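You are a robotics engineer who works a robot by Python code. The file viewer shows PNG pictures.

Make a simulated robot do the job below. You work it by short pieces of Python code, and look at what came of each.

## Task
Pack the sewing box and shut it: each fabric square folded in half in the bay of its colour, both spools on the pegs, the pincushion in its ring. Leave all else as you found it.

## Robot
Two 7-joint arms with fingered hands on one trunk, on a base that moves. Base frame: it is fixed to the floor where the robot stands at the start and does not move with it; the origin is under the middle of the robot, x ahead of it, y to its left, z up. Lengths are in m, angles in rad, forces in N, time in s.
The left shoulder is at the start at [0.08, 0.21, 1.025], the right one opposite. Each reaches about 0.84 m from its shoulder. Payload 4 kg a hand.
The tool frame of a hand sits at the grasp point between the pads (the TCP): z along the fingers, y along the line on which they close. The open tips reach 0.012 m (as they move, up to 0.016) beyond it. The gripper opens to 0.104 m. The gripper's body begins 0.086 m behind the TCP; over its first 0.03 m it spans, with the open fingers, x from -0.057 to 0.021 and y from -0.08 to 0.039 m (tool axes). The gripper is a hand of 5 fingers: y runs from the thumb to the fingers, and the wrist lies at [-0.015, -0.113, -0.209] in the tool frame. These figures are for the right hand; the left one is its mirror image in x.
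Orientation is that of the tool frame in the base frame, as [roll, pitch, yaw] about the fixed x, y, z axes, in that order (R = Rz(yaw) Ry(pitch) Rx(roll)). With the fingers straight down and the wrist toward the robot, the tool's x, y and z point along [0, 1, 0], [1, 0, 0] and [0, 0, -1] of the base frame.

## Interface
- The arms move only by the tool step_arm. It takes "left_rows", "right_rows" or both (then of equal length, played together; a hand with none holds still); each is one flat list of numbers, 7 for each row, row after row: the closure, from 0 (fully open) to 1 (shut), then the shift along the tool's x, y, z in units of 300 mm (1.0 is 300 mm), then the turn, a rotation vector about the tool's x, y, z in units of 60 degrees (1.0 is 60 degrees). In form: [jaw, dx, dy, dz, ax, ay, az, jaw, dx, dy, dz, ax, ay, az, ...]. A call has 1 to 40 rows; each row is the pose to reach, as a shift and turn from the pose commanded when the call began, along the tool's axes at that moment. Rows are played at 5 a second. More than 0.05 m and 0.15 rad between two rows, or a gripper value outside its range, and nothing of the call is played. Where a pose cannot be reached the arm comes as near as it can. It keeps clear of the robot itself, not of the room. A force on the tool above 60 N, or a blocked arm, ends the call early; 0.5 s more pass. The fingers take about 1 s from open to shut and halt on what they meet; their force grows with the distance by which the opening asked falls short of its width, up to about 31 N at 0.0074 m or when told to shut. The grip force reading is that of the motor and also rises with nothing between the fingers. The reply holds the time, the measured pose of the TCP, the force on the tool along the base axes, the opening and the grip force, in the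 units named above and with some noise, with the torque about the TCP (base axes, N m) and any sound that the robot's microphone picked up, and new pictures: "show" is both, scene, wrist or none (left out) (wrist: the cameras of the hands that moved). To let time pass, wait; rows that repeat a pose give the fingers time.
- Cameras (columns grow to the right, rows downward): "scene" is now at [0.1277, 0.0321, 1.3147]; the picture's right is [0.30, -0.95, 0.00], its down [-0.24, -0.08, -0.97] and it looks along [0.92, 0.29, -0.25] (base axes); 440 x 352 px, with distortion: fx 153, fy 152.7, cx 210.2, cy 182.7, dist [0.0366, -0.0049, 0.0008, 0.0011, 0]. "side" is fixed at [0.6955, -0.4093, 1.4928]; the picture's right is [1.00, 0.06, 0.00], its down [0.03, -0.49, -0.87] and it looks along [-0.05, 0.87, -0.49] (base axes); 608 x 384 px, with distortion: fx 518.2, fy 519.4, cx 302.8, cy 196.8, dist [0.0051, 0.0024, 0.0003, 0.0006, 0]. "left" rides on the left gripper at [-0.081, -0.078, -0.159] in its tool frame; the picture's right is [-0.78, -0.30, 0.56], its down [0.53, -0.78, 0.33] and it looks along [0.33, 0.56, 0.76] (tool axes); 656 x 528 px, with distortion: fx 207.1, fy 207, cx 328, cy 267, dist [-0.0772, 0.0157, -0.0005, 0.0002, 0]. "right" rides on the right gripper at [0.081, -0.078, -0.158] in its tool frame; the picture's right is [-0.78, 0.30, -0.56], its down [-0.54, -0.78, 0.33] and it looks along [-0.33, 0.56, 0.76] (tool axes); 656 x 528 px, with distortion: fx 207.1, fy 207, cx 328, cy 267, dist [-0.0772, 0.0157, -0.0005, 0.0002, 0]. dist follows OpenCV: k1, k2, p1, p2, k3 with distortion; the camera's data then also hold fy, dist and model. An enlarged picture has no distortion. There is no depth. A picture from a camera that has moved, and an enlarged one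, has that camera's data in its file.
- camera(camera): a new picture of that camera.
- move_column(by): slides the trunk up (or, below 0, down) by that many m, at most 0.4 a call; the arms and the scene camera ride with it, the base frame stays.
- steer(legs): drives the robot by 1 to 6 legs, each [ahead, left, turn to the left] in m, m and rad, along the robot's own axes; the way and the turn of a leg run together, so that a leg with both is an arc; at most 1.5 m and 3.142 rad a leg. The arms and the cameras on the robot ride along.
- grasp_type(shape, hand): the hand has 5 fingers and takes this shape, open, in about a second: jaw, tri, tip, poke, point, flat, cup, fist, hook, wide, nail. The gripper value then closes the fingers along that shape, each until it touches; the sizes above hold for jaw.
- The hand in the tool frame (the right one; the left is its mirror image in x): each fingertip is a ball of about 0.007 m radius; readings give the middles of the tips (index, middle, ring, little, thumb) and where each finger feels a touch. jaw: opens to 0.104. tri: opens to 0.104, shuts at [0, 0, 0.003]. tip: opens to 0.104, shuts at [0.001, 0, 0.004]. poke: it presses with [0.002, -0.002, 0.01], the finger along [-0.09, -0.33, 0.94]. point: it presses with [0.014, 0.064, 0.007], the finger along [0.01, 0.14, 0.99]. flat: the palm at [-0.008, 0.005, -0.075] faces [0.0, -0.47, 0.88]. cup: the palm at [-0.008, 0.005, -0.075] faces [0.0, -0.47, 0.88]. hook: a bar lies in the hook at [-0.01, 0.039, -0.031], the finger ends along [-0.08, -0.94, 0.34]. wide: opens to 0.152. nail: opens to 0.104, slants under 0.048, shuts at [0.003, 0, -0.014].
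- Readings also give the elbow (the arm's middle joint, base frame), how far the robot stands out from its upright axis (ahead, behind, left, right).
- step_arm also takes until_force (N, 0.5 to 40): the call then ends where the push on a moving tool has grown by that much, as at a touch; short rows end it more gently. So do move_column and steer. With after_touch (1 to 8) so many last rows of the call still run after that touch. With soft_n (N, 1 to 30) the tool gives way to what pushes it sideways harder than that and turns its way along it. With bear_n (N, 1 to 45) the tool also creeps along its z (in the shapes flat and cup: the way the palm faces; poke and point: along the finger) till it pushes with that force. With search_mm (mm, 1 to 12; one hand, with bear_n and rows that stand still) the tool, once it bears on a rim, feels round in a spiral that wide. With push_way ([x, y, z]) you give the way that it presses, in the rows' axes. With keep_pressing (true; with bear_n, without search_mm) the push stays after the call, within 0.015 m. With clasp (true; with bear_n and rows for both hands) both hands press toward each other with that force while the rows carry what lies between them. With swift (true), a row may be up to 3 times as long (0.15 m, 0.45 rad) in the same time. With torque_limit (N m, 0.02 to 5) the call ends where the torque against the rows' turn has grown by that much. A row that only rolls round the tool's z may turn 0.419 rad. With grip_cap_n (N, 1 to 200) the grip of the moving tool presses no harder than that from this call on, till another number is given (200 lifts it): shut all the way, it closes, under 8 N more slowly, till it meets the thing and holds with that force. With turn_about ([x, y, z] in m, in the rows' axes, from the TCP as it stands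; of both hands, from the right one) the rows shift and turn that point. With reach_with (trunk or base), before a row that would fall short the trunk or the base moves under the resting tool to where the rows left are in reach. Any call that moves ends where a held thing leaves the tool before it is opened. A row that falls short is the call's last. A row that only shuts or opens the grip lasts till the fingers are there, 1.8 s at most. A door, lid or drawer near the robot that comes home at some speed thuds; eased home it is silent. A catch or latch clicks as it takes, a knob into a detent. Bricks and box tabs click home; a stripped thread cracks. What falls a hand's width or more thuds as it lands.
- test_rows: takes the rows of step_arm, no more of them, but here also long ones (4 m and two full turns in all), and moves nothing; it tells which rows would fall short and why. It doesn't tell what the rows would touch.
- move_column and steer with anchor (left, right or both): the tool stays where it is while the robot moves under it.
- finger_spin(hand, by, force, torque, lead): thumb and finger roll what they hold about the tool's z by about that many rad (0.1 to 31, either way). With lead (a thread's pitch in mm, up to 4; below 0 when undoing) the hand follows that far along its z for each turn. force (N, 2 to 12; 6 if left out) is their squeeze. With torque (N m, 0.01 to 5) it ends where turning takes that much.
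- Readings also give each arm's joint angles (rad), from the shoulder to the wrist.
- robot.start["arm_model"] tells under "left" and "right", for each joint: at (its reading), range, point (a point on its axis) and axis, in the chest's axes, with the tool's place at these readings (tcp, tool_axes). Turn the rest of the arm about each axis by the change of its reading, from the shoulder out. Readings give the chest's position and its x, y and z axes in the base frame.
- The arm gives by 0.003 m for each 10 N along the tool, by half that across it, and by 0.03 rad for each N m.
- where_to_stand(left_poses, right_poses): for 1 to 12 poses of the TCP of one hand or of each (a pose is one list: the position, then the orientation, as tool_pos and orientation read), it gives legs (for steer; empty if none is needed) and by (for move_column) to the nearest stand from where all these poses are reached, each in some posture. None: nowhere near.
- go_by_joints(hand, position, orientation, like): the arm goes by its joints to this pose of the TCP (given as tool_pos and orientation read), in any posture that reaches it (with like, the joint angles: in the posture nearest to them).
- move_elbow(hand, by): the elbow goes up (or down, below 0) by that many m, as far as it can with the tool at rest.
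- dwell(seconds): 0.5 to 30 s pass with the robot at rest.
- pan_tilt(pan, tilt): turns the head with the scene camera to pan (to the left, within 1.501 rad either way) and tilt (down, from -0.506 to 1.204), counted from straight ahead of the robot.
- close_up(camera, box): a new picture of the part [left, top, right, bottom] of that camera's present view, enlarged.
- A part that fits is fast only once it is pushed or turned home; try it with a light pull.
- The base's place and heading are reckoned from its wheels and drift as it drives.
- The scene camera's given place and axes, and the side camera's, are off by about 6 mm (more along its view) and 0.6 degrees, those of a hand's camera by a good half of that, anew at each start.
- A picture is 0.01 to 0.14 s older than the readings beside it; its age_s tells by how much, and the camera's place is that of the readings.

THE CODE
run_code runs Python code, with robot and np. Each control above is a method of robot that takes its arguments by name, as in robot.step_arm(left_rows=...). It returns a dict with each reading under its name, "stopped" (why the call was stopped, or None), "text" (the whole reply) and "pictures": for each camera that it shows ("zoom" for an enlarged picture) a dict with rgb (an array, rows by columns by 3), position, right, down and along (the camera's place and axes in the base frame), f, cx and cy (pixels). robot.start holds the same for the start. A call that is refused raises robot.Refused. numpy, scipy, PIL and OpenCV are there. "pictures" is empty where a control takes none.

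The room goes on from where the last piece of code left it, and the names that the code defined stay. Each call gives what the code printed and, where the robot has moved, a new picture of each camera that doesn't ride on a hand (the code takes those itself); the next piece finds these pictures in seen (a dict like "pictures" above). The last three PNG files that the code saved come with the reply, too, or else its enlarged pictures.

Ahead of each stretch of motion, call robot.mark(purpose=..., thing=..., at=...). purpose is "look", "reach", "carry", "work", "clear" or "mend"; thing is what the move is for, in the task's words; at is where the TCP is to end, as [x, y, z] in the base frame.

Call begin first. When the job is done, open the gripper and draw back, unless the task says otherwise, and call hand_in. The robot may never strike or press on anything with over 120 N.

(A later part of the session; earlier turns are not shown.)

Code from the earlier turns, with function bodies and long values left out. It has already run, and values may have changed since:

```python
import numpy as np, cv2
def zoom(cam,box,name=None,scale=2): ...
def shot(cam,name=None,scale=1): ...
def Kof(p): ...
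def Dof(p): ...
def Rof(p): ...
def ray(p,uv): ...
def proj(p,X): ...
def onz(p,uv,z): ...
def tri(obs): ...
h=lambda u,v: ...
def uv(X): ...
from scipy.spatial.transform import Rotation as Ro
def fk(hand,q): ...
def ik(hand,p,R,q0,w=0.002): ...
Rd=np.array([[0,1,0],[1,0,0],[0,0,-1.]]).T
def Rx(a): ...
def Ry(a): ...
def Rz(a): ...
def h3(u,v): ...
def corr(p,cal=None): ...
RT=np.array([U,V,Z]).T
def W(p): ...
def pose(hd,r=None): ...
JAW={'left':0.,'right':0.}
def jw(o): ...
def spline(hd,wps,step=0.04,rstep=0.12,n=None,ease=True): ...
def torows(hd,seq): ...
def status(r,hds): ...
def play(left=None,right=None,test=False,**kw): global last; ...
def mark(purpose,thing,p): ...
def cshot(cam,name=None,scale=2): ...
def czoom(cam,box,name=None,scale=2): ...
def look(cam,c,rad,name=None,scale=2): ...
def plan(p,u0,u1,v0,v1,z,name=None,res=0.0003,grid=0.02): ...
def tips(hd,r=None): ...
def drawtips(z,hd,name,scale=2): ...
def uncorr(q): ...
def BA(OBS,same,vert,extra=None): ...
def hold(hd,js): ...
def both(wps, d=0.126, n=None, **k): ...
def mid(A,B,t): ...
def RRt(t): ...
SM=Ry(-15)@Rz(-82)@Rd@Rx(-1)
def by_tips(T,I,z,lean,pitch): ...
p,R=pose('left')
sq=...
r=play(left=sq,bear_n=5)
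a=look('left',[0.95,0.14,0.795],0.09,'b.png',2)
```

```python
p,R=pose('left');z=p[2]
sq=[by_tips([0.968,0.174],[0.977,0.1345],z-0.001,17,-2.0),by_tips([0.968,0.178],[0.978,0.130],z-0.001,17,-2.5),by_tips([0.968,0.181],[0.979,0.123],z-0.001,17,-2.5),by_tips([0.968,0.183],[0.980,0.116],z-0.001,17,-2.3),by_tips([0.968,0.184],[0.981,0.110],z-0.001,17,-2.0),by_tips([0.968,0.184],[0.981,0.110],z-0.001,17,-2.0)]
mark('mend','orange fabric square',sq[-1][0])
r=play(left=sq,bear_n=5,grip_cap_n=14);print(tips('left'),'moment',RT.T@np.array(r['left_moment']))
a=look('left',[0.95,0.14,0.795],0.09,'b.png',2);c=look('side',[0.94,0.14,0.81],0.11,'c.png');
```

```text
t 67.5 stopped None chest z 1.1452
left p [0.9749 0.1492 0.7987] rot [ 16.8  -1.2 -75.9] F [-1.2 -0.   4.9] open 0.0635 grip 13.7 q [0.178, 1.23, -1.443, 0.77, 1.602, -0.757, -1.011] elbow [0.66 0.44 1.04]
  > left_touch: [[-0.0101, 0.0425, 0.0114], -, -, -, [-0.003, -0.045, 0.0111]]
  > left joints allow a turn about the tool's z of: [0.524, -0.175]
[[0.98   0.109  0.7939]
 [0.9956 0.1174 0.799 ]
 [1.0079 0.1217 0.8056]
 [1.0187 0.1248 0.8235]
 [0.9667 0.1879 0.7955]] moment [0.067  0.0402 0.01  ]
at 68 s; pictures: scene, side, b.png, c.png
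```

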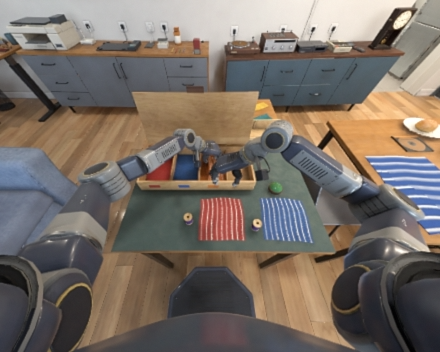

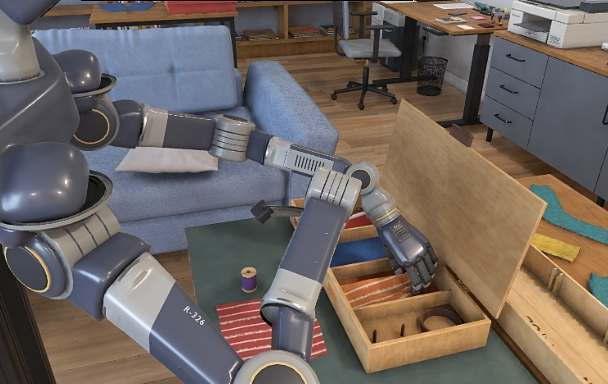

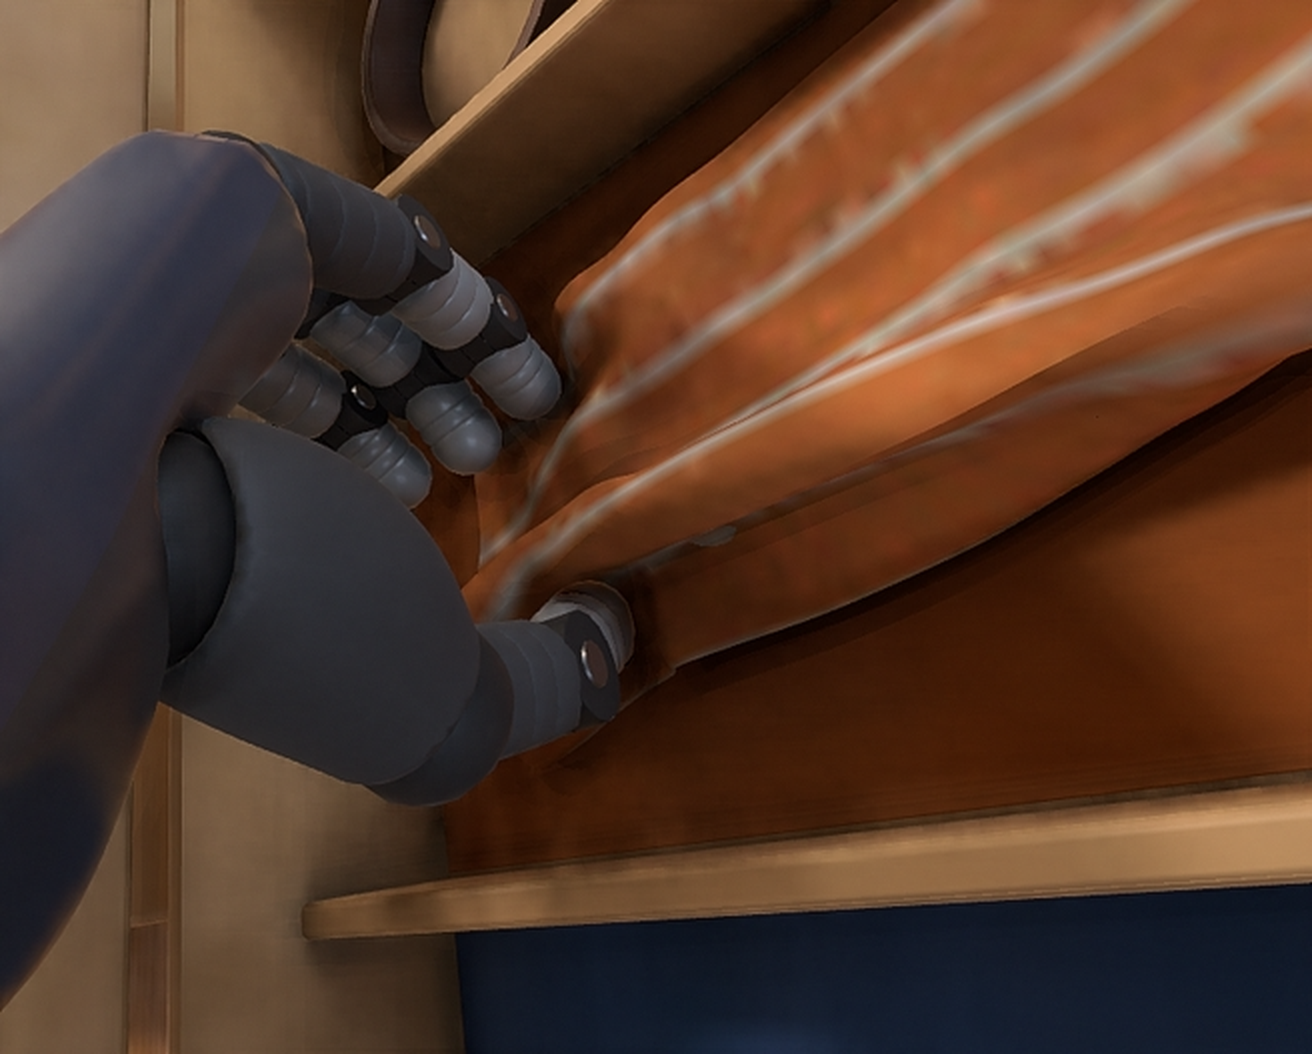

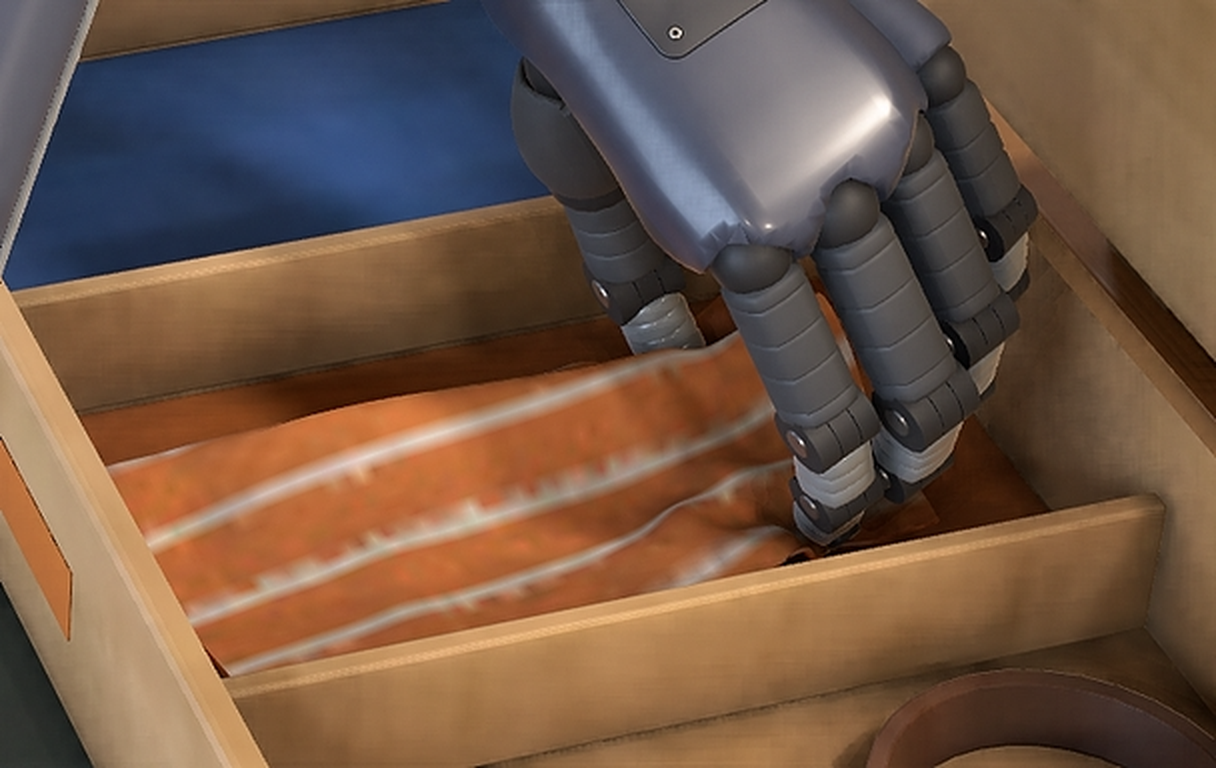

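```python
p,R=pose('left')
mark('clear','orange fabric square',[0.91,0.23,0.94])
sl=spline('left',[(p+[-0.003,0,0.03],R,None),([0.955,0.165,0.89],R,jw(0.066)),([0.91,0.23,0.94],Ry(-8)@Rz(-80)@Rd,None)],step=0.03)
r=play(left=sl)
a=look('left',[0.92,0.14,0.79],0.125,'a.png',2);plan(a,0.80,1.05,0.06,0.23,0.789,'b.png',res=0.00025);c=look('side',[0.92,0.14,0.80],0.12,'c.png');
```

```text
t 71.1 stopped None chest z 1.1452
left p [0.9095 0.2323 0.9383] rot [  7.7  -1.3 -80.4] F [-0.  -0.6 -0.4] open 0.066 grip 0.1 q [0.51, 1.433, -1.351, 1.131, 1.777, -1.168, -0.922] elbow [0.64 0.53 1.1 ]
  > left joints allow a turn about the tool's z of: [1.047, -3.491]
at 71 s; pictures: scene, side, a.png, b.png, c.png
```

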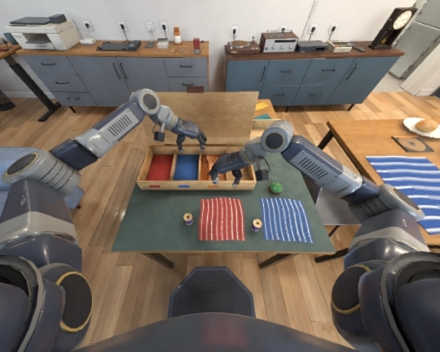

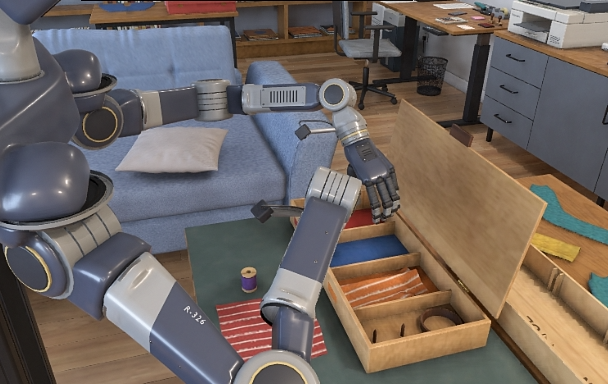

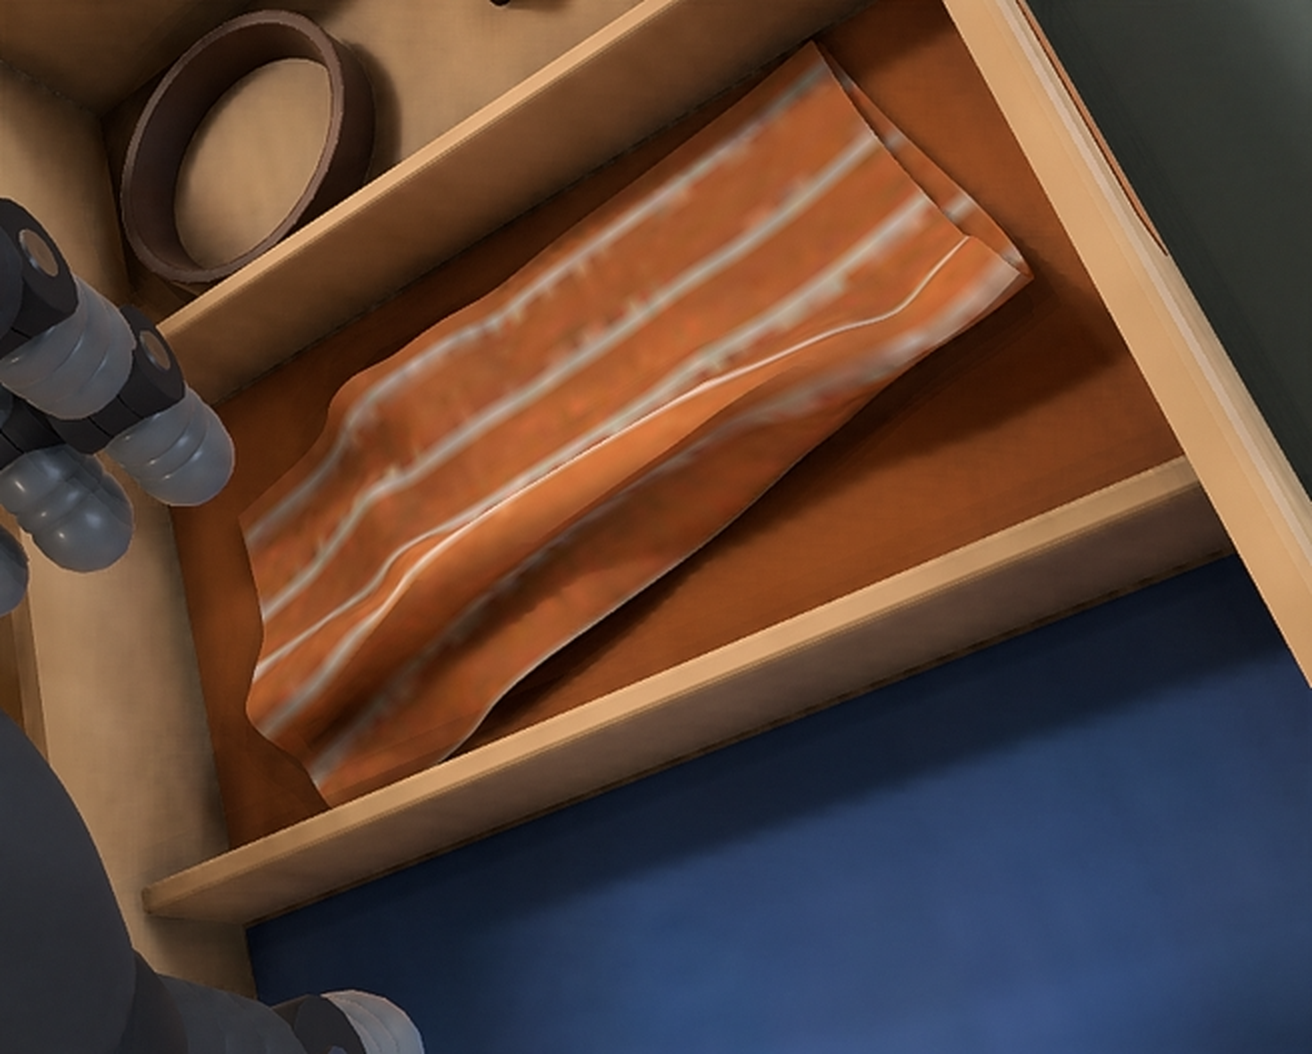

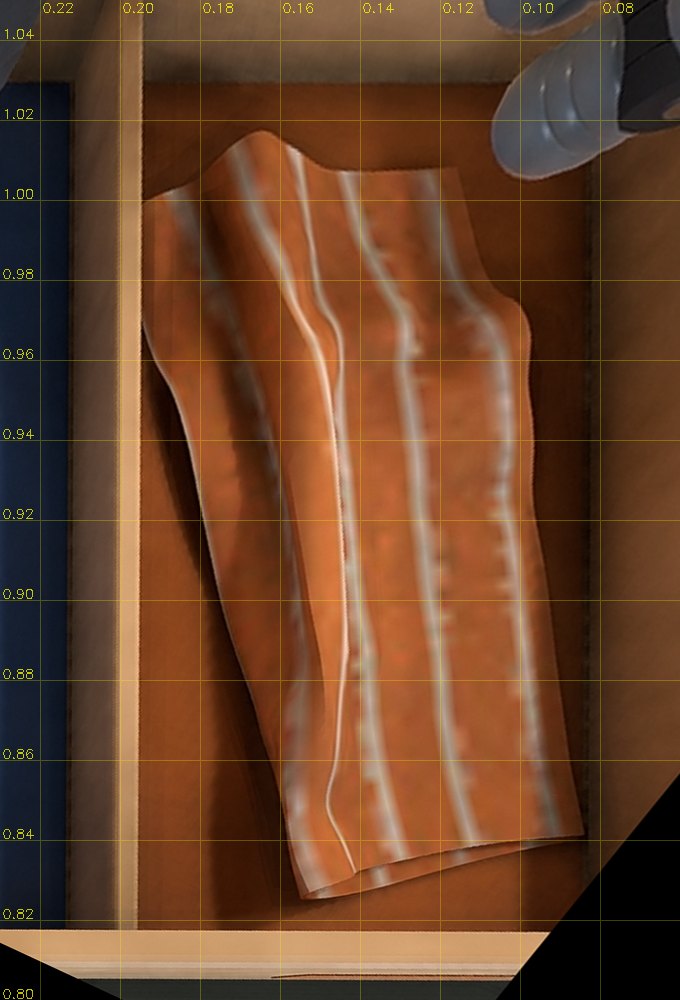

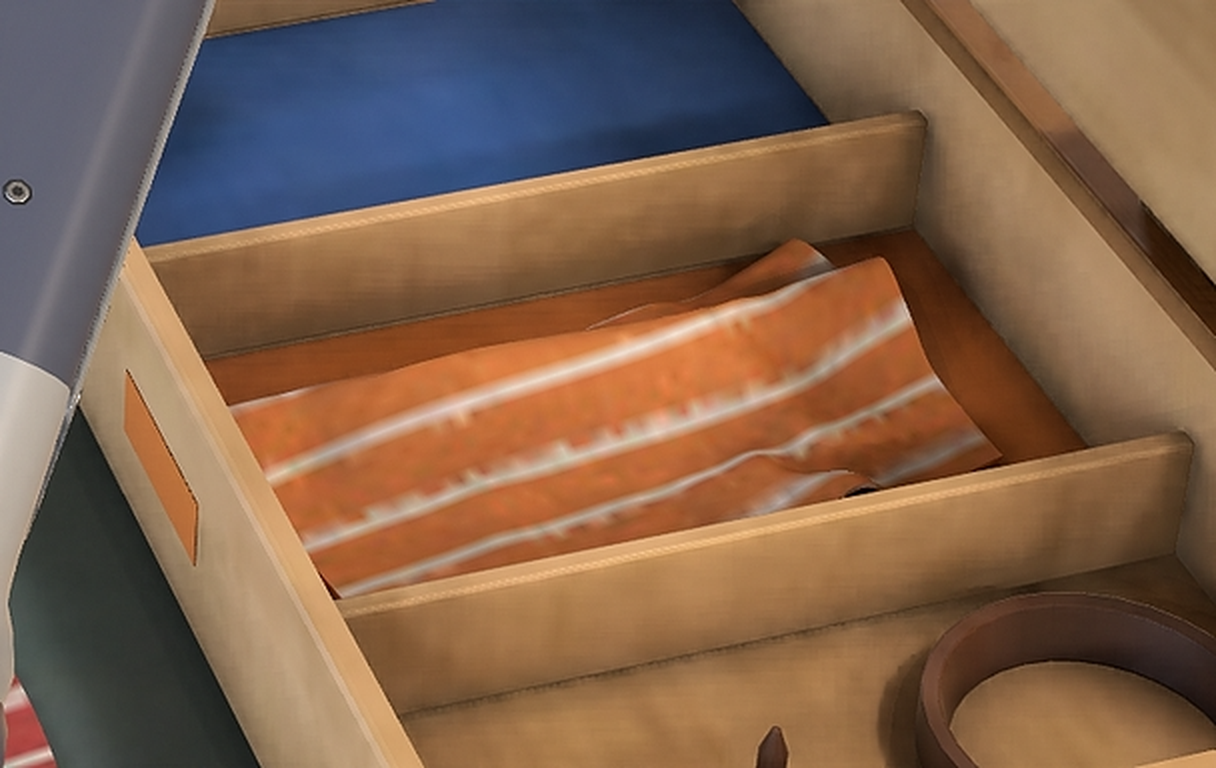

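```python
c=czoom('scene',[190,185,315,250]);plan(c,0.55,0.85,-0.27,0.25,0.782,'a.png',res=0.0004);Cblue=c
```

```text
at 71 s; pictures: a.png
```

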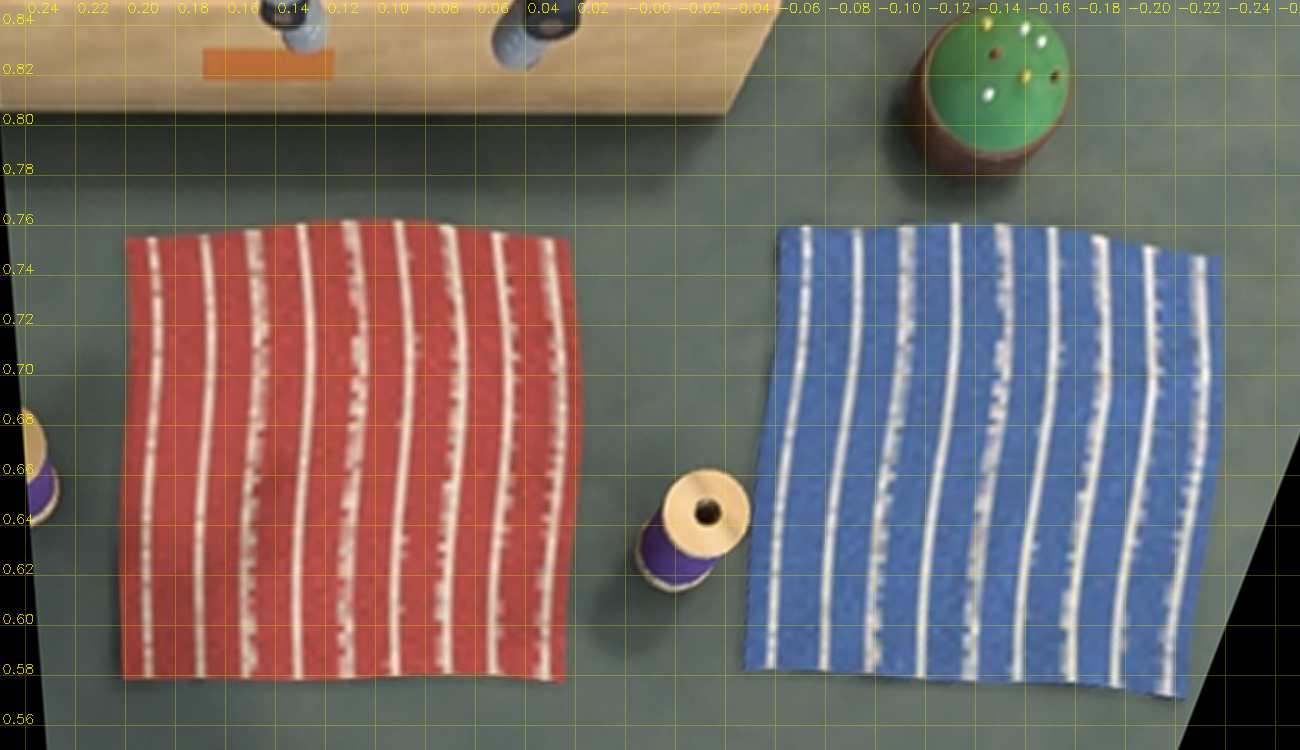

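```python
YL=Rz(-84)@Rd@Rx(-1.3);YR=Rz(84)@Rd@Rx(-1.3)
o=jw(0.064)
sl=spline('left',[([0.80,0.15,0.905],YL,o),([0.738,0.111,0.85],YL,o),([0.731,0.109,0.802],YL,o)],n=12)
sr=spline('right',[([0.66,0.108,0.89],YR,o),([0.607,0.1115,0.845],YR,o),([0.603,0.1115,0.802],YR,o)],n=12)
play(left=sl,right=sr,test=True)
mark('reach','red fabric square',[0.731,0.109,0.792])
r=play(left=sl,right=sr)
```

```text
12 rows: every row is in reach
left fingertips at the last pose, as now bent (base frame): [[0.667, 0.304, 0.797], [0.683, 0.312, 0.798], [0.697, 0.318, 0.801], [0.712, 0.324, 0.814], [0.638, 0.38, 0.796]]
right fingertips at the last pose, as now bent (base frame): [[0.518, 0.333, 0.798], [0.535, 0.337, 0.798], [0.551, 0.341, 0.802], [0.564, 0.347, 0.814], [0.54, 0.272, 0.797]]
t 74.0 stopped None chest z 1.1426
left p [0.7316 0.1075 0.8003] rot [ -0.2  -1.6 -83.6] F [ 0.3 -0.2 -0.4] open 0.0652 grip 0.0 q [0.469, 1.187, -1.693, 1.585, 1.442, -0.829, -0.419] elbow [0.63 0.51 1.03]
right p [0.6038 0.1116 0.8033] rot [-0.2 -1.4 83.9] F [ 0.1 -0.3 -0.2] open 0.0635 grip 0.1 q [1.124, 0.876, -1.894, 2.138, 1.082, -1.089, -0.428] elbow [ 0.48 -0.27  0.96]
  > left joints allow a turn about the tool's z of: [2.618, -1.745]
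  > right joints allow a turn about the tool's z of: [1.92, -1.745]
at 74 s; pictures: scene, side
```

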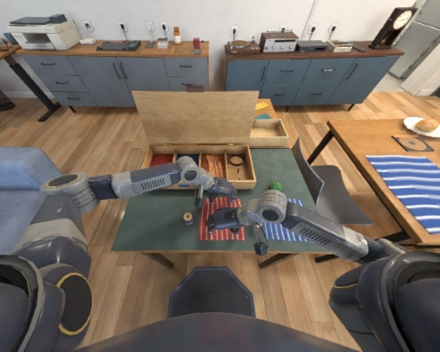

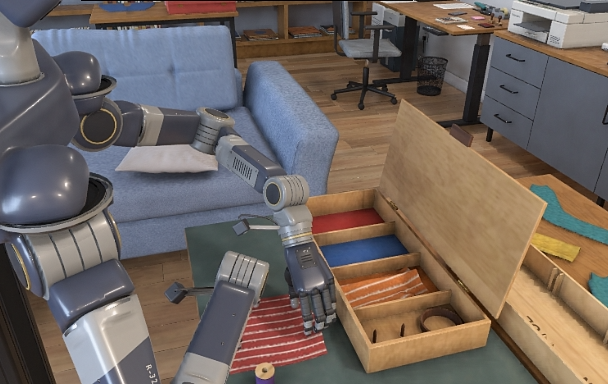

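```python
mark('reach','red fabric square',[0.731,0.109,0.791])
r=play(left=[([0.731,0.109,0.795],YL,JAW['left'])]*4,right=[([0.603,0.1115,0.795],YR,JAW['right'])]*4,bear_n=5,grip_cap_n=10)
js=[jw(o) for o in (0.055,0.045,0.035)]
r=play(left=hold('left',js),right=hold('right',js),bear_n=5)
print(tips('left'),tips('right'))
look('left',[0.72,0.11,0.79],0.09,'a.png',1);look('right',[0.63,0.11,0.79],0.09,'b.png',1);look('side',[0.68,0.11,0.79],0.13,'c.png');
```

```text
t 75.3 stopped None chest z 1.1425
left p [0.7304 0.1088 0.7927] rot [  0.5  -0.8 -84. ] F [ 0.3 -1.7  6.1] open 0.0645 grip 0.0 q [0.464, 1.176, -1.705, 1.574, 1.422, -0.826, -0.426] elbow [0.63 0.51 1.03]
right p [0.602  0.1109 0.7918] rot [-0.3 -1.4 84.3] F [-0.5  0.4  4.4] open 0.0633 grip 0.0 q [1.136, 0.867, -1.929, 2.119, 1.072, -1.065, -0.454] elbow [ 0.48 -0.28  0.95]
  > left_mean force: [0.24, -0.25, 4.98]
  > right_mean force: [-0.19, -0.23, 5.22]
  > left joints allow a turn about the tool's z of: [2.618, -1.745]
  > right joints allow a turn about the tool's z of: [1.92, -1.745]
t 77.2 stopped None chest z 1.1423
left p [0.731  0.1072 0.7913] rot [  0.4  -1.2 -84.2] F [-0.  -1.6  3.5] open 0.0304 grip 3.6 q [0.468, 1.171, -1.705, 1.574, 1.424, -0.819, -0.435] elbow [0.63 0.51 1.03]
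right p [0.6018 0.1112 0.7914] rot [-0.2 -1.5 84.3] F [-0.6  0.7  0.2] open 0.0289 grip 4.3 q [1.145, 0.866, -1.937, 2.115, 1.075, -1.056, -0.463] elbow [ 0.47 -0.27  0.95]
  > left_mean force: [-0.03, 0.18, 4.13]
  > right_mean force: [0.31, -1.59, 3.04]
  > left joints allow a turn about the tool's z of: [2.618, -1.745]
  > right joints allow a turn about the tool's z of: [1.92, -1.745]
[[0.7271 0.0871 0.7887]
 [0.745  0.0872 0.7887]
 [0.7595 0.0904 0.7911]
 [0.7762 0.0913 0.8041]
 [0.7287 0.1209 0.7913]] [[0.5978 0.128  0.7886]
 [0.6153 0.1325 0.7885]
 [0.6318 0.1273 0.792 ]
 [0.6462 0.1279 0.8038]
 [0.599  0.0981 0.7905]]
at 77 s; pictures: scene, side, a.png, b.png, c.png
```

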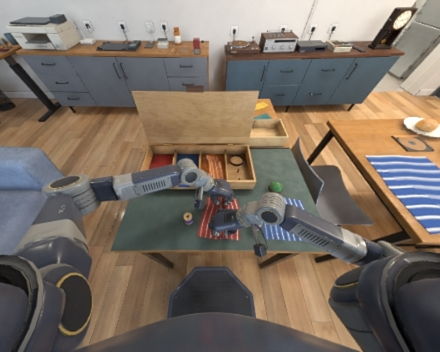

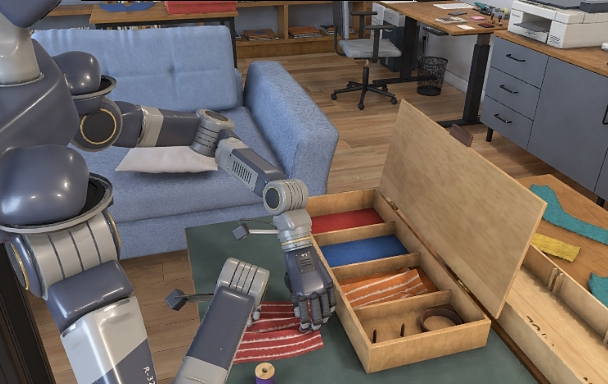

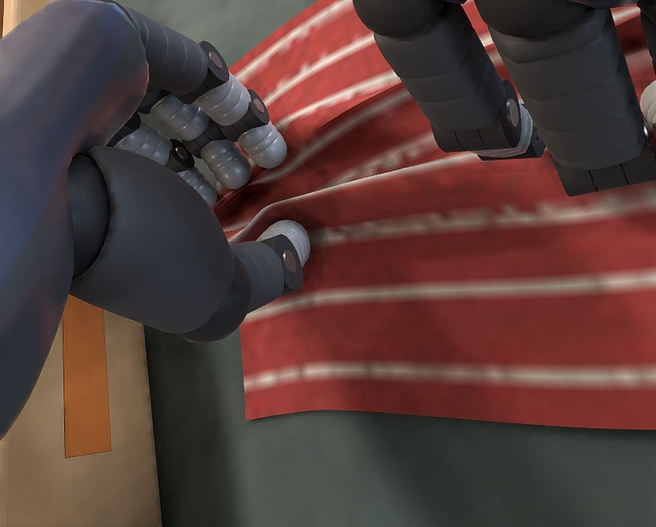

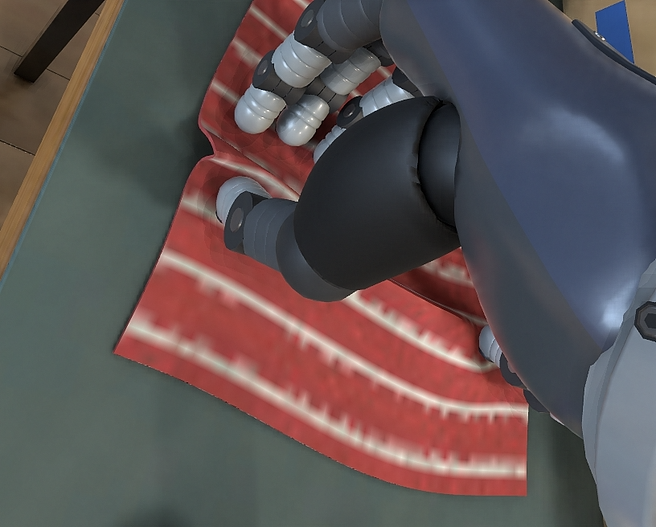

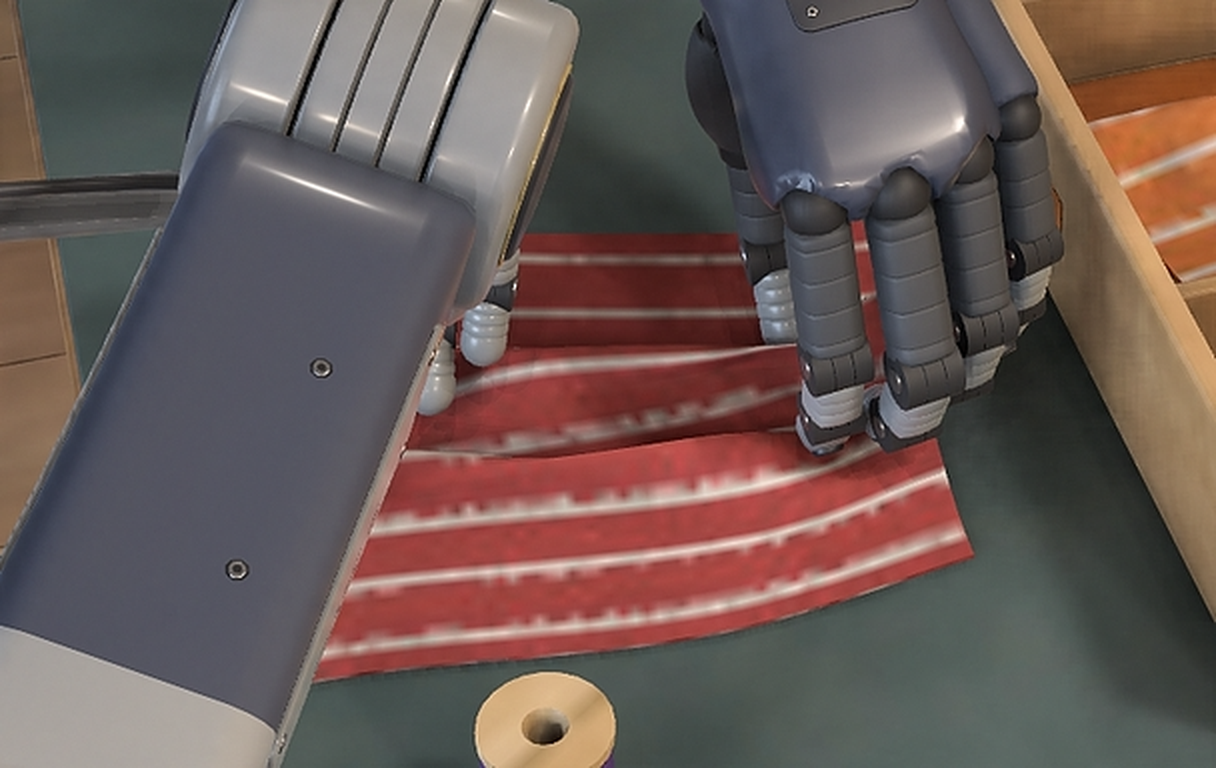

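```python
mark('mend','red fabric square',[0.732,0.1205,0.791])
pl,Rl=pose('left');pr,Rr=pose('right')
ks=(0.3,0.6,0.85,1,1)
sl=[(pl+k*np.array([0,0.0135,0]),Rl,jw(0.03+k*0.024)) for k in ks]
sr=[(pr+k*np.array([0,-0.015,0]),Rr,jw(0.03+k*0.024)) for k in ks]
r=play(left=sl,right=sr,bear_n=4,grip_cap_n=14)
print(tips('left'),tips('right'))
a=cshot('left');plan(a,0.55,0.80,0.0,0.23,0.782,'a.png',res=0.0003);b=cshot('right');plan(b,0.55,0.80,0.0,0.23,0.782,'b.png',res=0.0003);look('side',[0.68,0.11,0.79],0.13,'c.png');
```

```text
t 78.8 stopped None chest z 1.1423
left p [0.7301 0.121  0.793 ] rot [  0.3  -1.  -84.1] F [ 0.  -3.5  3.2] open 0.0593 grip 10.6 q [0.511, 1.169, -1.709, 1.595, 1.436, -0.833, -0.463] elbow [0.62 0.52 1.03]
right p [0.6013 0.0961 0.7923] rot [-0.3 -1.5 84.5] F [0.1 2.5 2.4] open 0.0563 grip 0.0 q [1.204, 0.899, -1.951, 2.128, 1.124, -1.049, -0.515] elbow [ 0.46 -0.29  0.96]
  > left joints allow a turn about the tool's z of: [2.618, -2.094]
  > right joints allow a turn about the tool's z of: [1.92, -3.491]
[[0.7274 0.0863 0.7887]
 [0.7444 0.0884 0.7891]
 [0.7606 0.0893 0.7936]
 [0.7762 0.0891 0.806 ]
 [0.7253 0.1604 0.789 ]] [[0.5979 0.1307 0.7892]
 [0.616  0.1289 0.789 ]
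 [0.6321 0.1277 0.7931]
 [0.6475 0.1286 0.8047]
 [0.5988 0.057  0.7877]]
at 80 s; pictures: scene, side, a.png, b.png, c.png
```

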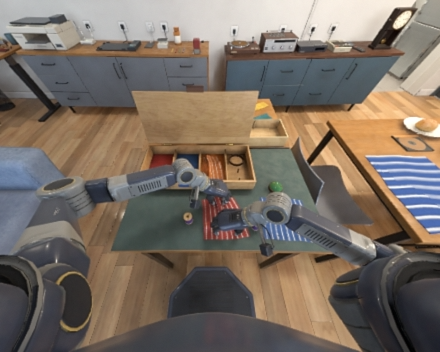

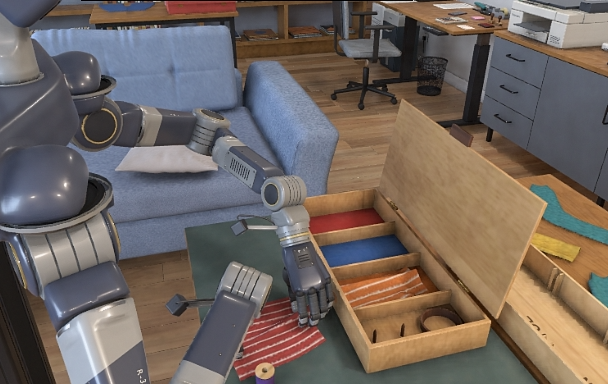

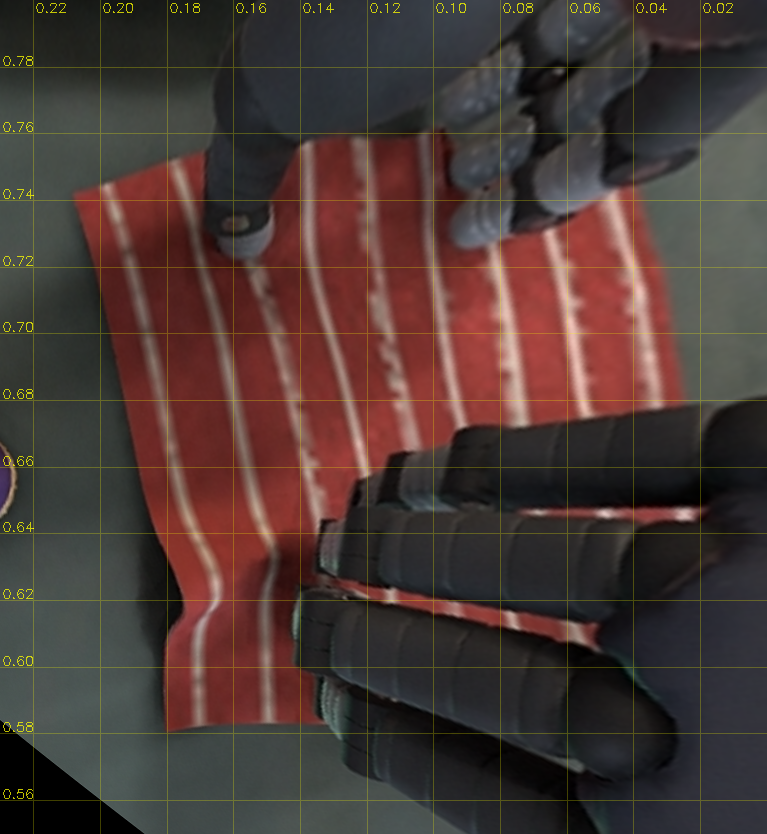

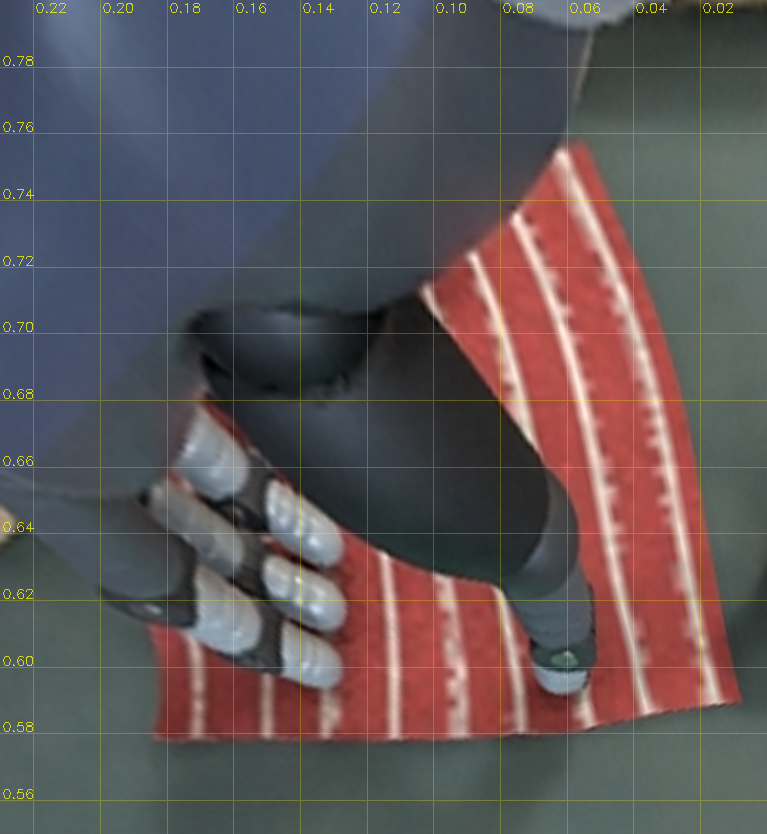

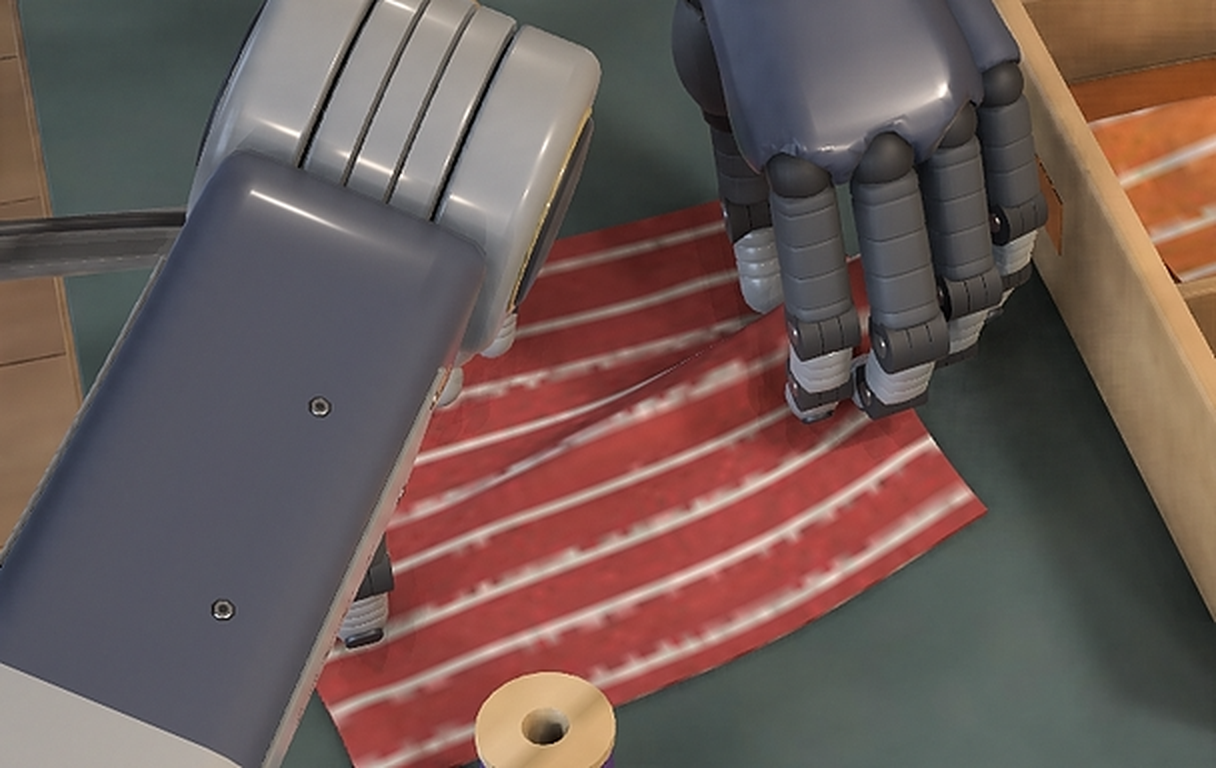

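```python
mark('mend','red fabric square',[0.729,0.121,0.791])
YL2=Rz(-81)@Rd@Rx(-1.3);YR2=Rz(95)@Rd@Rx(-1.3);o=jw(0.039)
pl,Rl=pose('left');pr,Rr=pose('right')
sl=[(pl+[0,0,0.007],Rl,JAW['left']),([0.729,0.121,0.806],YL2,jw(0.046)),([0.729,0.121,0.803],YL2,o),([0.729,0.121,0.798],YL2,o)]
sr=[(pr+[0,0,0.007],Rr,JAW['right']),([0.603,0.094,0.805],mid(Rr,YR2,.6),jw(0.046)),([0.604,0.0935,0.803],YR2,o),([0.604,0.0935,0.798],YR2,o)]
r=play(left=sl,right=sr)
r=play(left=[([0.729,0.121,0.795],YL2,o)]*4,right=[([0.604,0.0935,0.795],YR2,o)]*4,bear_n=5,grip_cap_n=10)
print(tips('left'),tips('right'))
a=cshot('left');plan(a,0.66,0.80,0.04,0.20,0.782,'a.png',res=0.0003);b=cshot('right');plan(b,0.55,0.69,0.0,0.18,0.782,'b.png',res=0.0003);look('side',[0.68,0.11,0.79],0.13,'c.png');
```

```text
t 81.2 stopped None chest z 1.1423
left p [0.7296 0.1229 0.7959] rot [  0.2  -1.2 -81.2] F [ 0.2  0.2 -0.5] open 0.0388 grip 0.0 q [0.531, 1.168, -1.714, 1.63, 1.381, -0.824, -0.372] elbow [0.62 0.52 1.03]
right p [0.6051 0.0921 0.7965] rot [ 0.1 -1.6 94.7] F [-0.3 -0.4 -0.3] open 0.0393 grip 0.1 q [1.115, 0.944, -1.862, 2.056, 1.319, -1.107, -0.723] elbow [ 0.48 -0.28  0.97]
  > left joints allow a turn about the tool's z of: [2.618, -1.92]
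  > right joints allow a turn about the tool's z of: [2.094, -3.316]
t 82.4 stopped None chest z 1.1421
left p [0.7295 0.1211 0.7928] rot [ -0.3  -1.6 -81. ] F [-0.5  0.8  6.3] open 0.0378 grip 0.0 q [0.524, 1.159, -1.71, 1.616, 1.388, -0.822, -0.38] elbow [0.62 0.52 1.02]
right p [0.603 0.095 0.793] rot [ 0.2 -0.8 95. ] F [ 0.5 -1.4  7.5] open 0.0394 grip 0.1 q [1.1, 0.941, -1.869, 2.046, 1.304, -1.107, -0.717] elbow [ 0.49 -0.28  0.97]
  > left_mean force: [-0.14, 0.41, 6.02]
  > right_mean force: [0.33, -0.44, 4.02]
  > right_touch: [-, -, -, -, [0.0028, -0.0323, 0.0125]]
  > left joints allow a turn about the tool's z of: [2.618, -1.92]
  > right joints allow a turn about the tool's z of: [2.269, -1.92]
[[0.7282 0.094  0.7893]
 [0.7445 0.0973 0.7897]
 [0.7602 0.0982 0.7929]
 [0.7758 0.0998 0.8059]
 [0.7255 0.1474 0.7893]] [[0.5942 0.1213 0.789 ]
 [0.6115 0.1233 0.7892]
 [0.629  0.1243 0.7939]
 [0.6429 0.1274 0.8047]
 [0.6055 0.0671 0.79  ]]
at 82 s; pictures: scene, side, a.png, b.png, c.png
```

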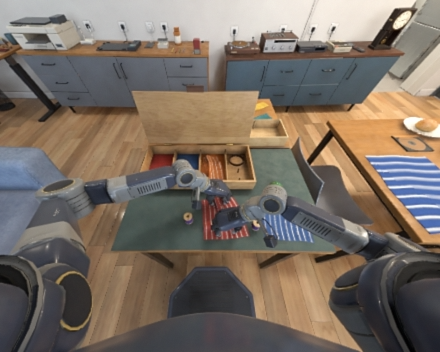

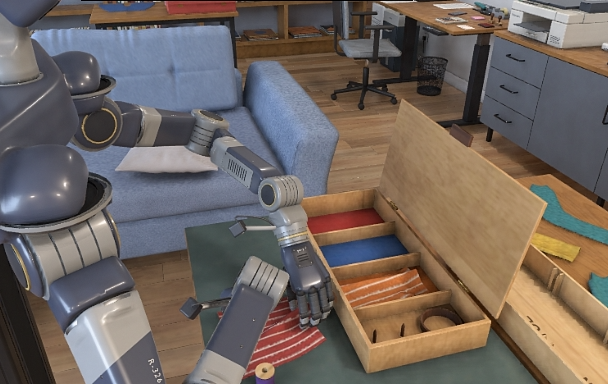

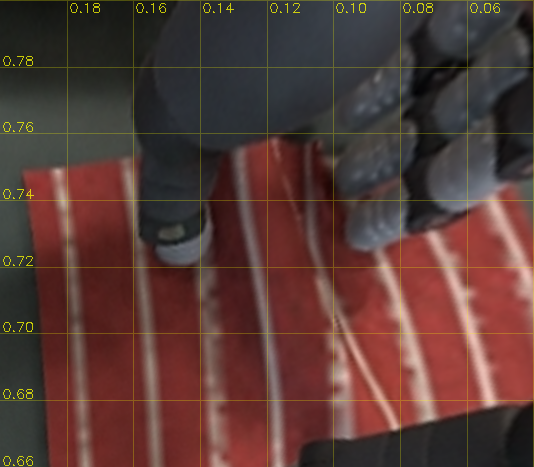

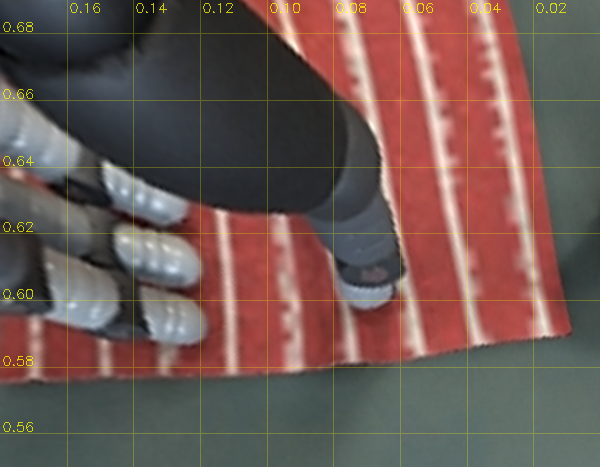

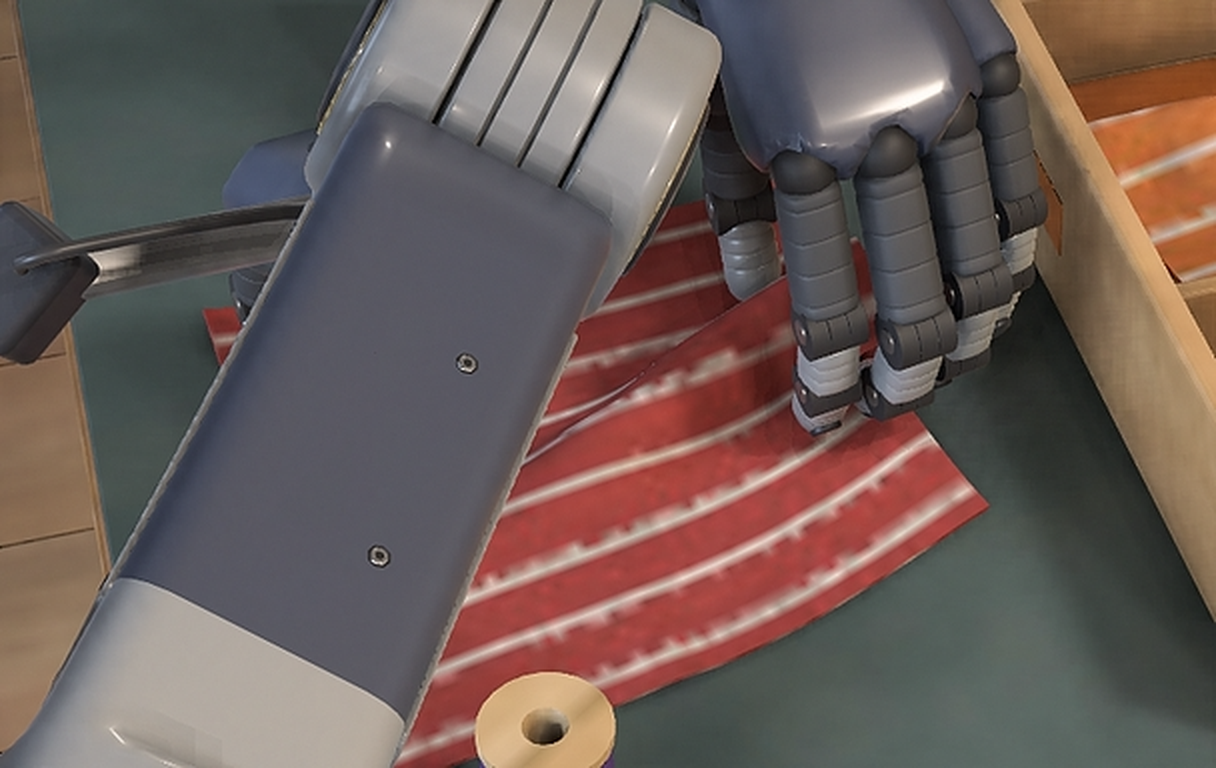

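```python
mark('reach','red fabric square',[0.73,0.115,0.792])
pl,Rl=pose('left');pr,Rr=pose('right')
ks=(0.35,0.7,1)
sl=[(pl+k*np.array([0,-0.005,0]),Rl,jw(0.039-k*0.017)) for k in ks]
sr=[(pr+k*np.array([0,0.005,0]),Rr,jw(0.039-k*0.017)) for k in ks]
r=play(left=sl,right=sr,bear_n=5,grip_cap_n=10)
print(tips('left'),tips('right'))
look('left',[0.72,0.115,0.79],0.07,'a.png',1);look('right',[0.615,0.10,0.79],0.07,'b.png',1);look('side',[0.70,0.11,0.79],0.10,'c.png');
```

```text
t 83.5 stopped None chest z 1.1422
left p [0.7291 0.1158 0.7909] rot [ -0.5  -1.8 -81. ] F [ 0.3 -0.2  0.4] open 0.0241 grip 10.4 q [0.511, 1.152, -1.71, 1.609, 1.379, -0.815, -0.374] elbow [0.62 0.52 1.02]
right p [0.6035 0.1001 0.7916] rot [ 0.3 -1.1 95.1] F [1.2 1.1 2. ] open 0.0253 grip 9.6 q [1.087, 0.93, -1.873, 2.042, 1.292, -1.1, -0.709] elbow [ 0.49 -0.28  0.97]
  > left joints allow a turn about the tool's z of: [2.618, -1.745]
  > right joints allow a turn about the tool's z of: [2.269, -1.745]
[[0.7253 0.1016 0.7898]
 [0.7425 0.0995 0.7882]
 [0.7587 0.1042 0.7899]
 [0.7744 0.105  0.8028]
 [0.7269 0.124  0.7905]] [[0.5965 0.116  0.7889]
 [0.613  0.1197 0.7893]
 [0.631  0.1197 0.7916]
 [0.6443 0.1215 0.8039]
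 [0.604  0.0905 0.7911]]
at 84 s; pictures: scene, side, a.png, b.png, c.png
```

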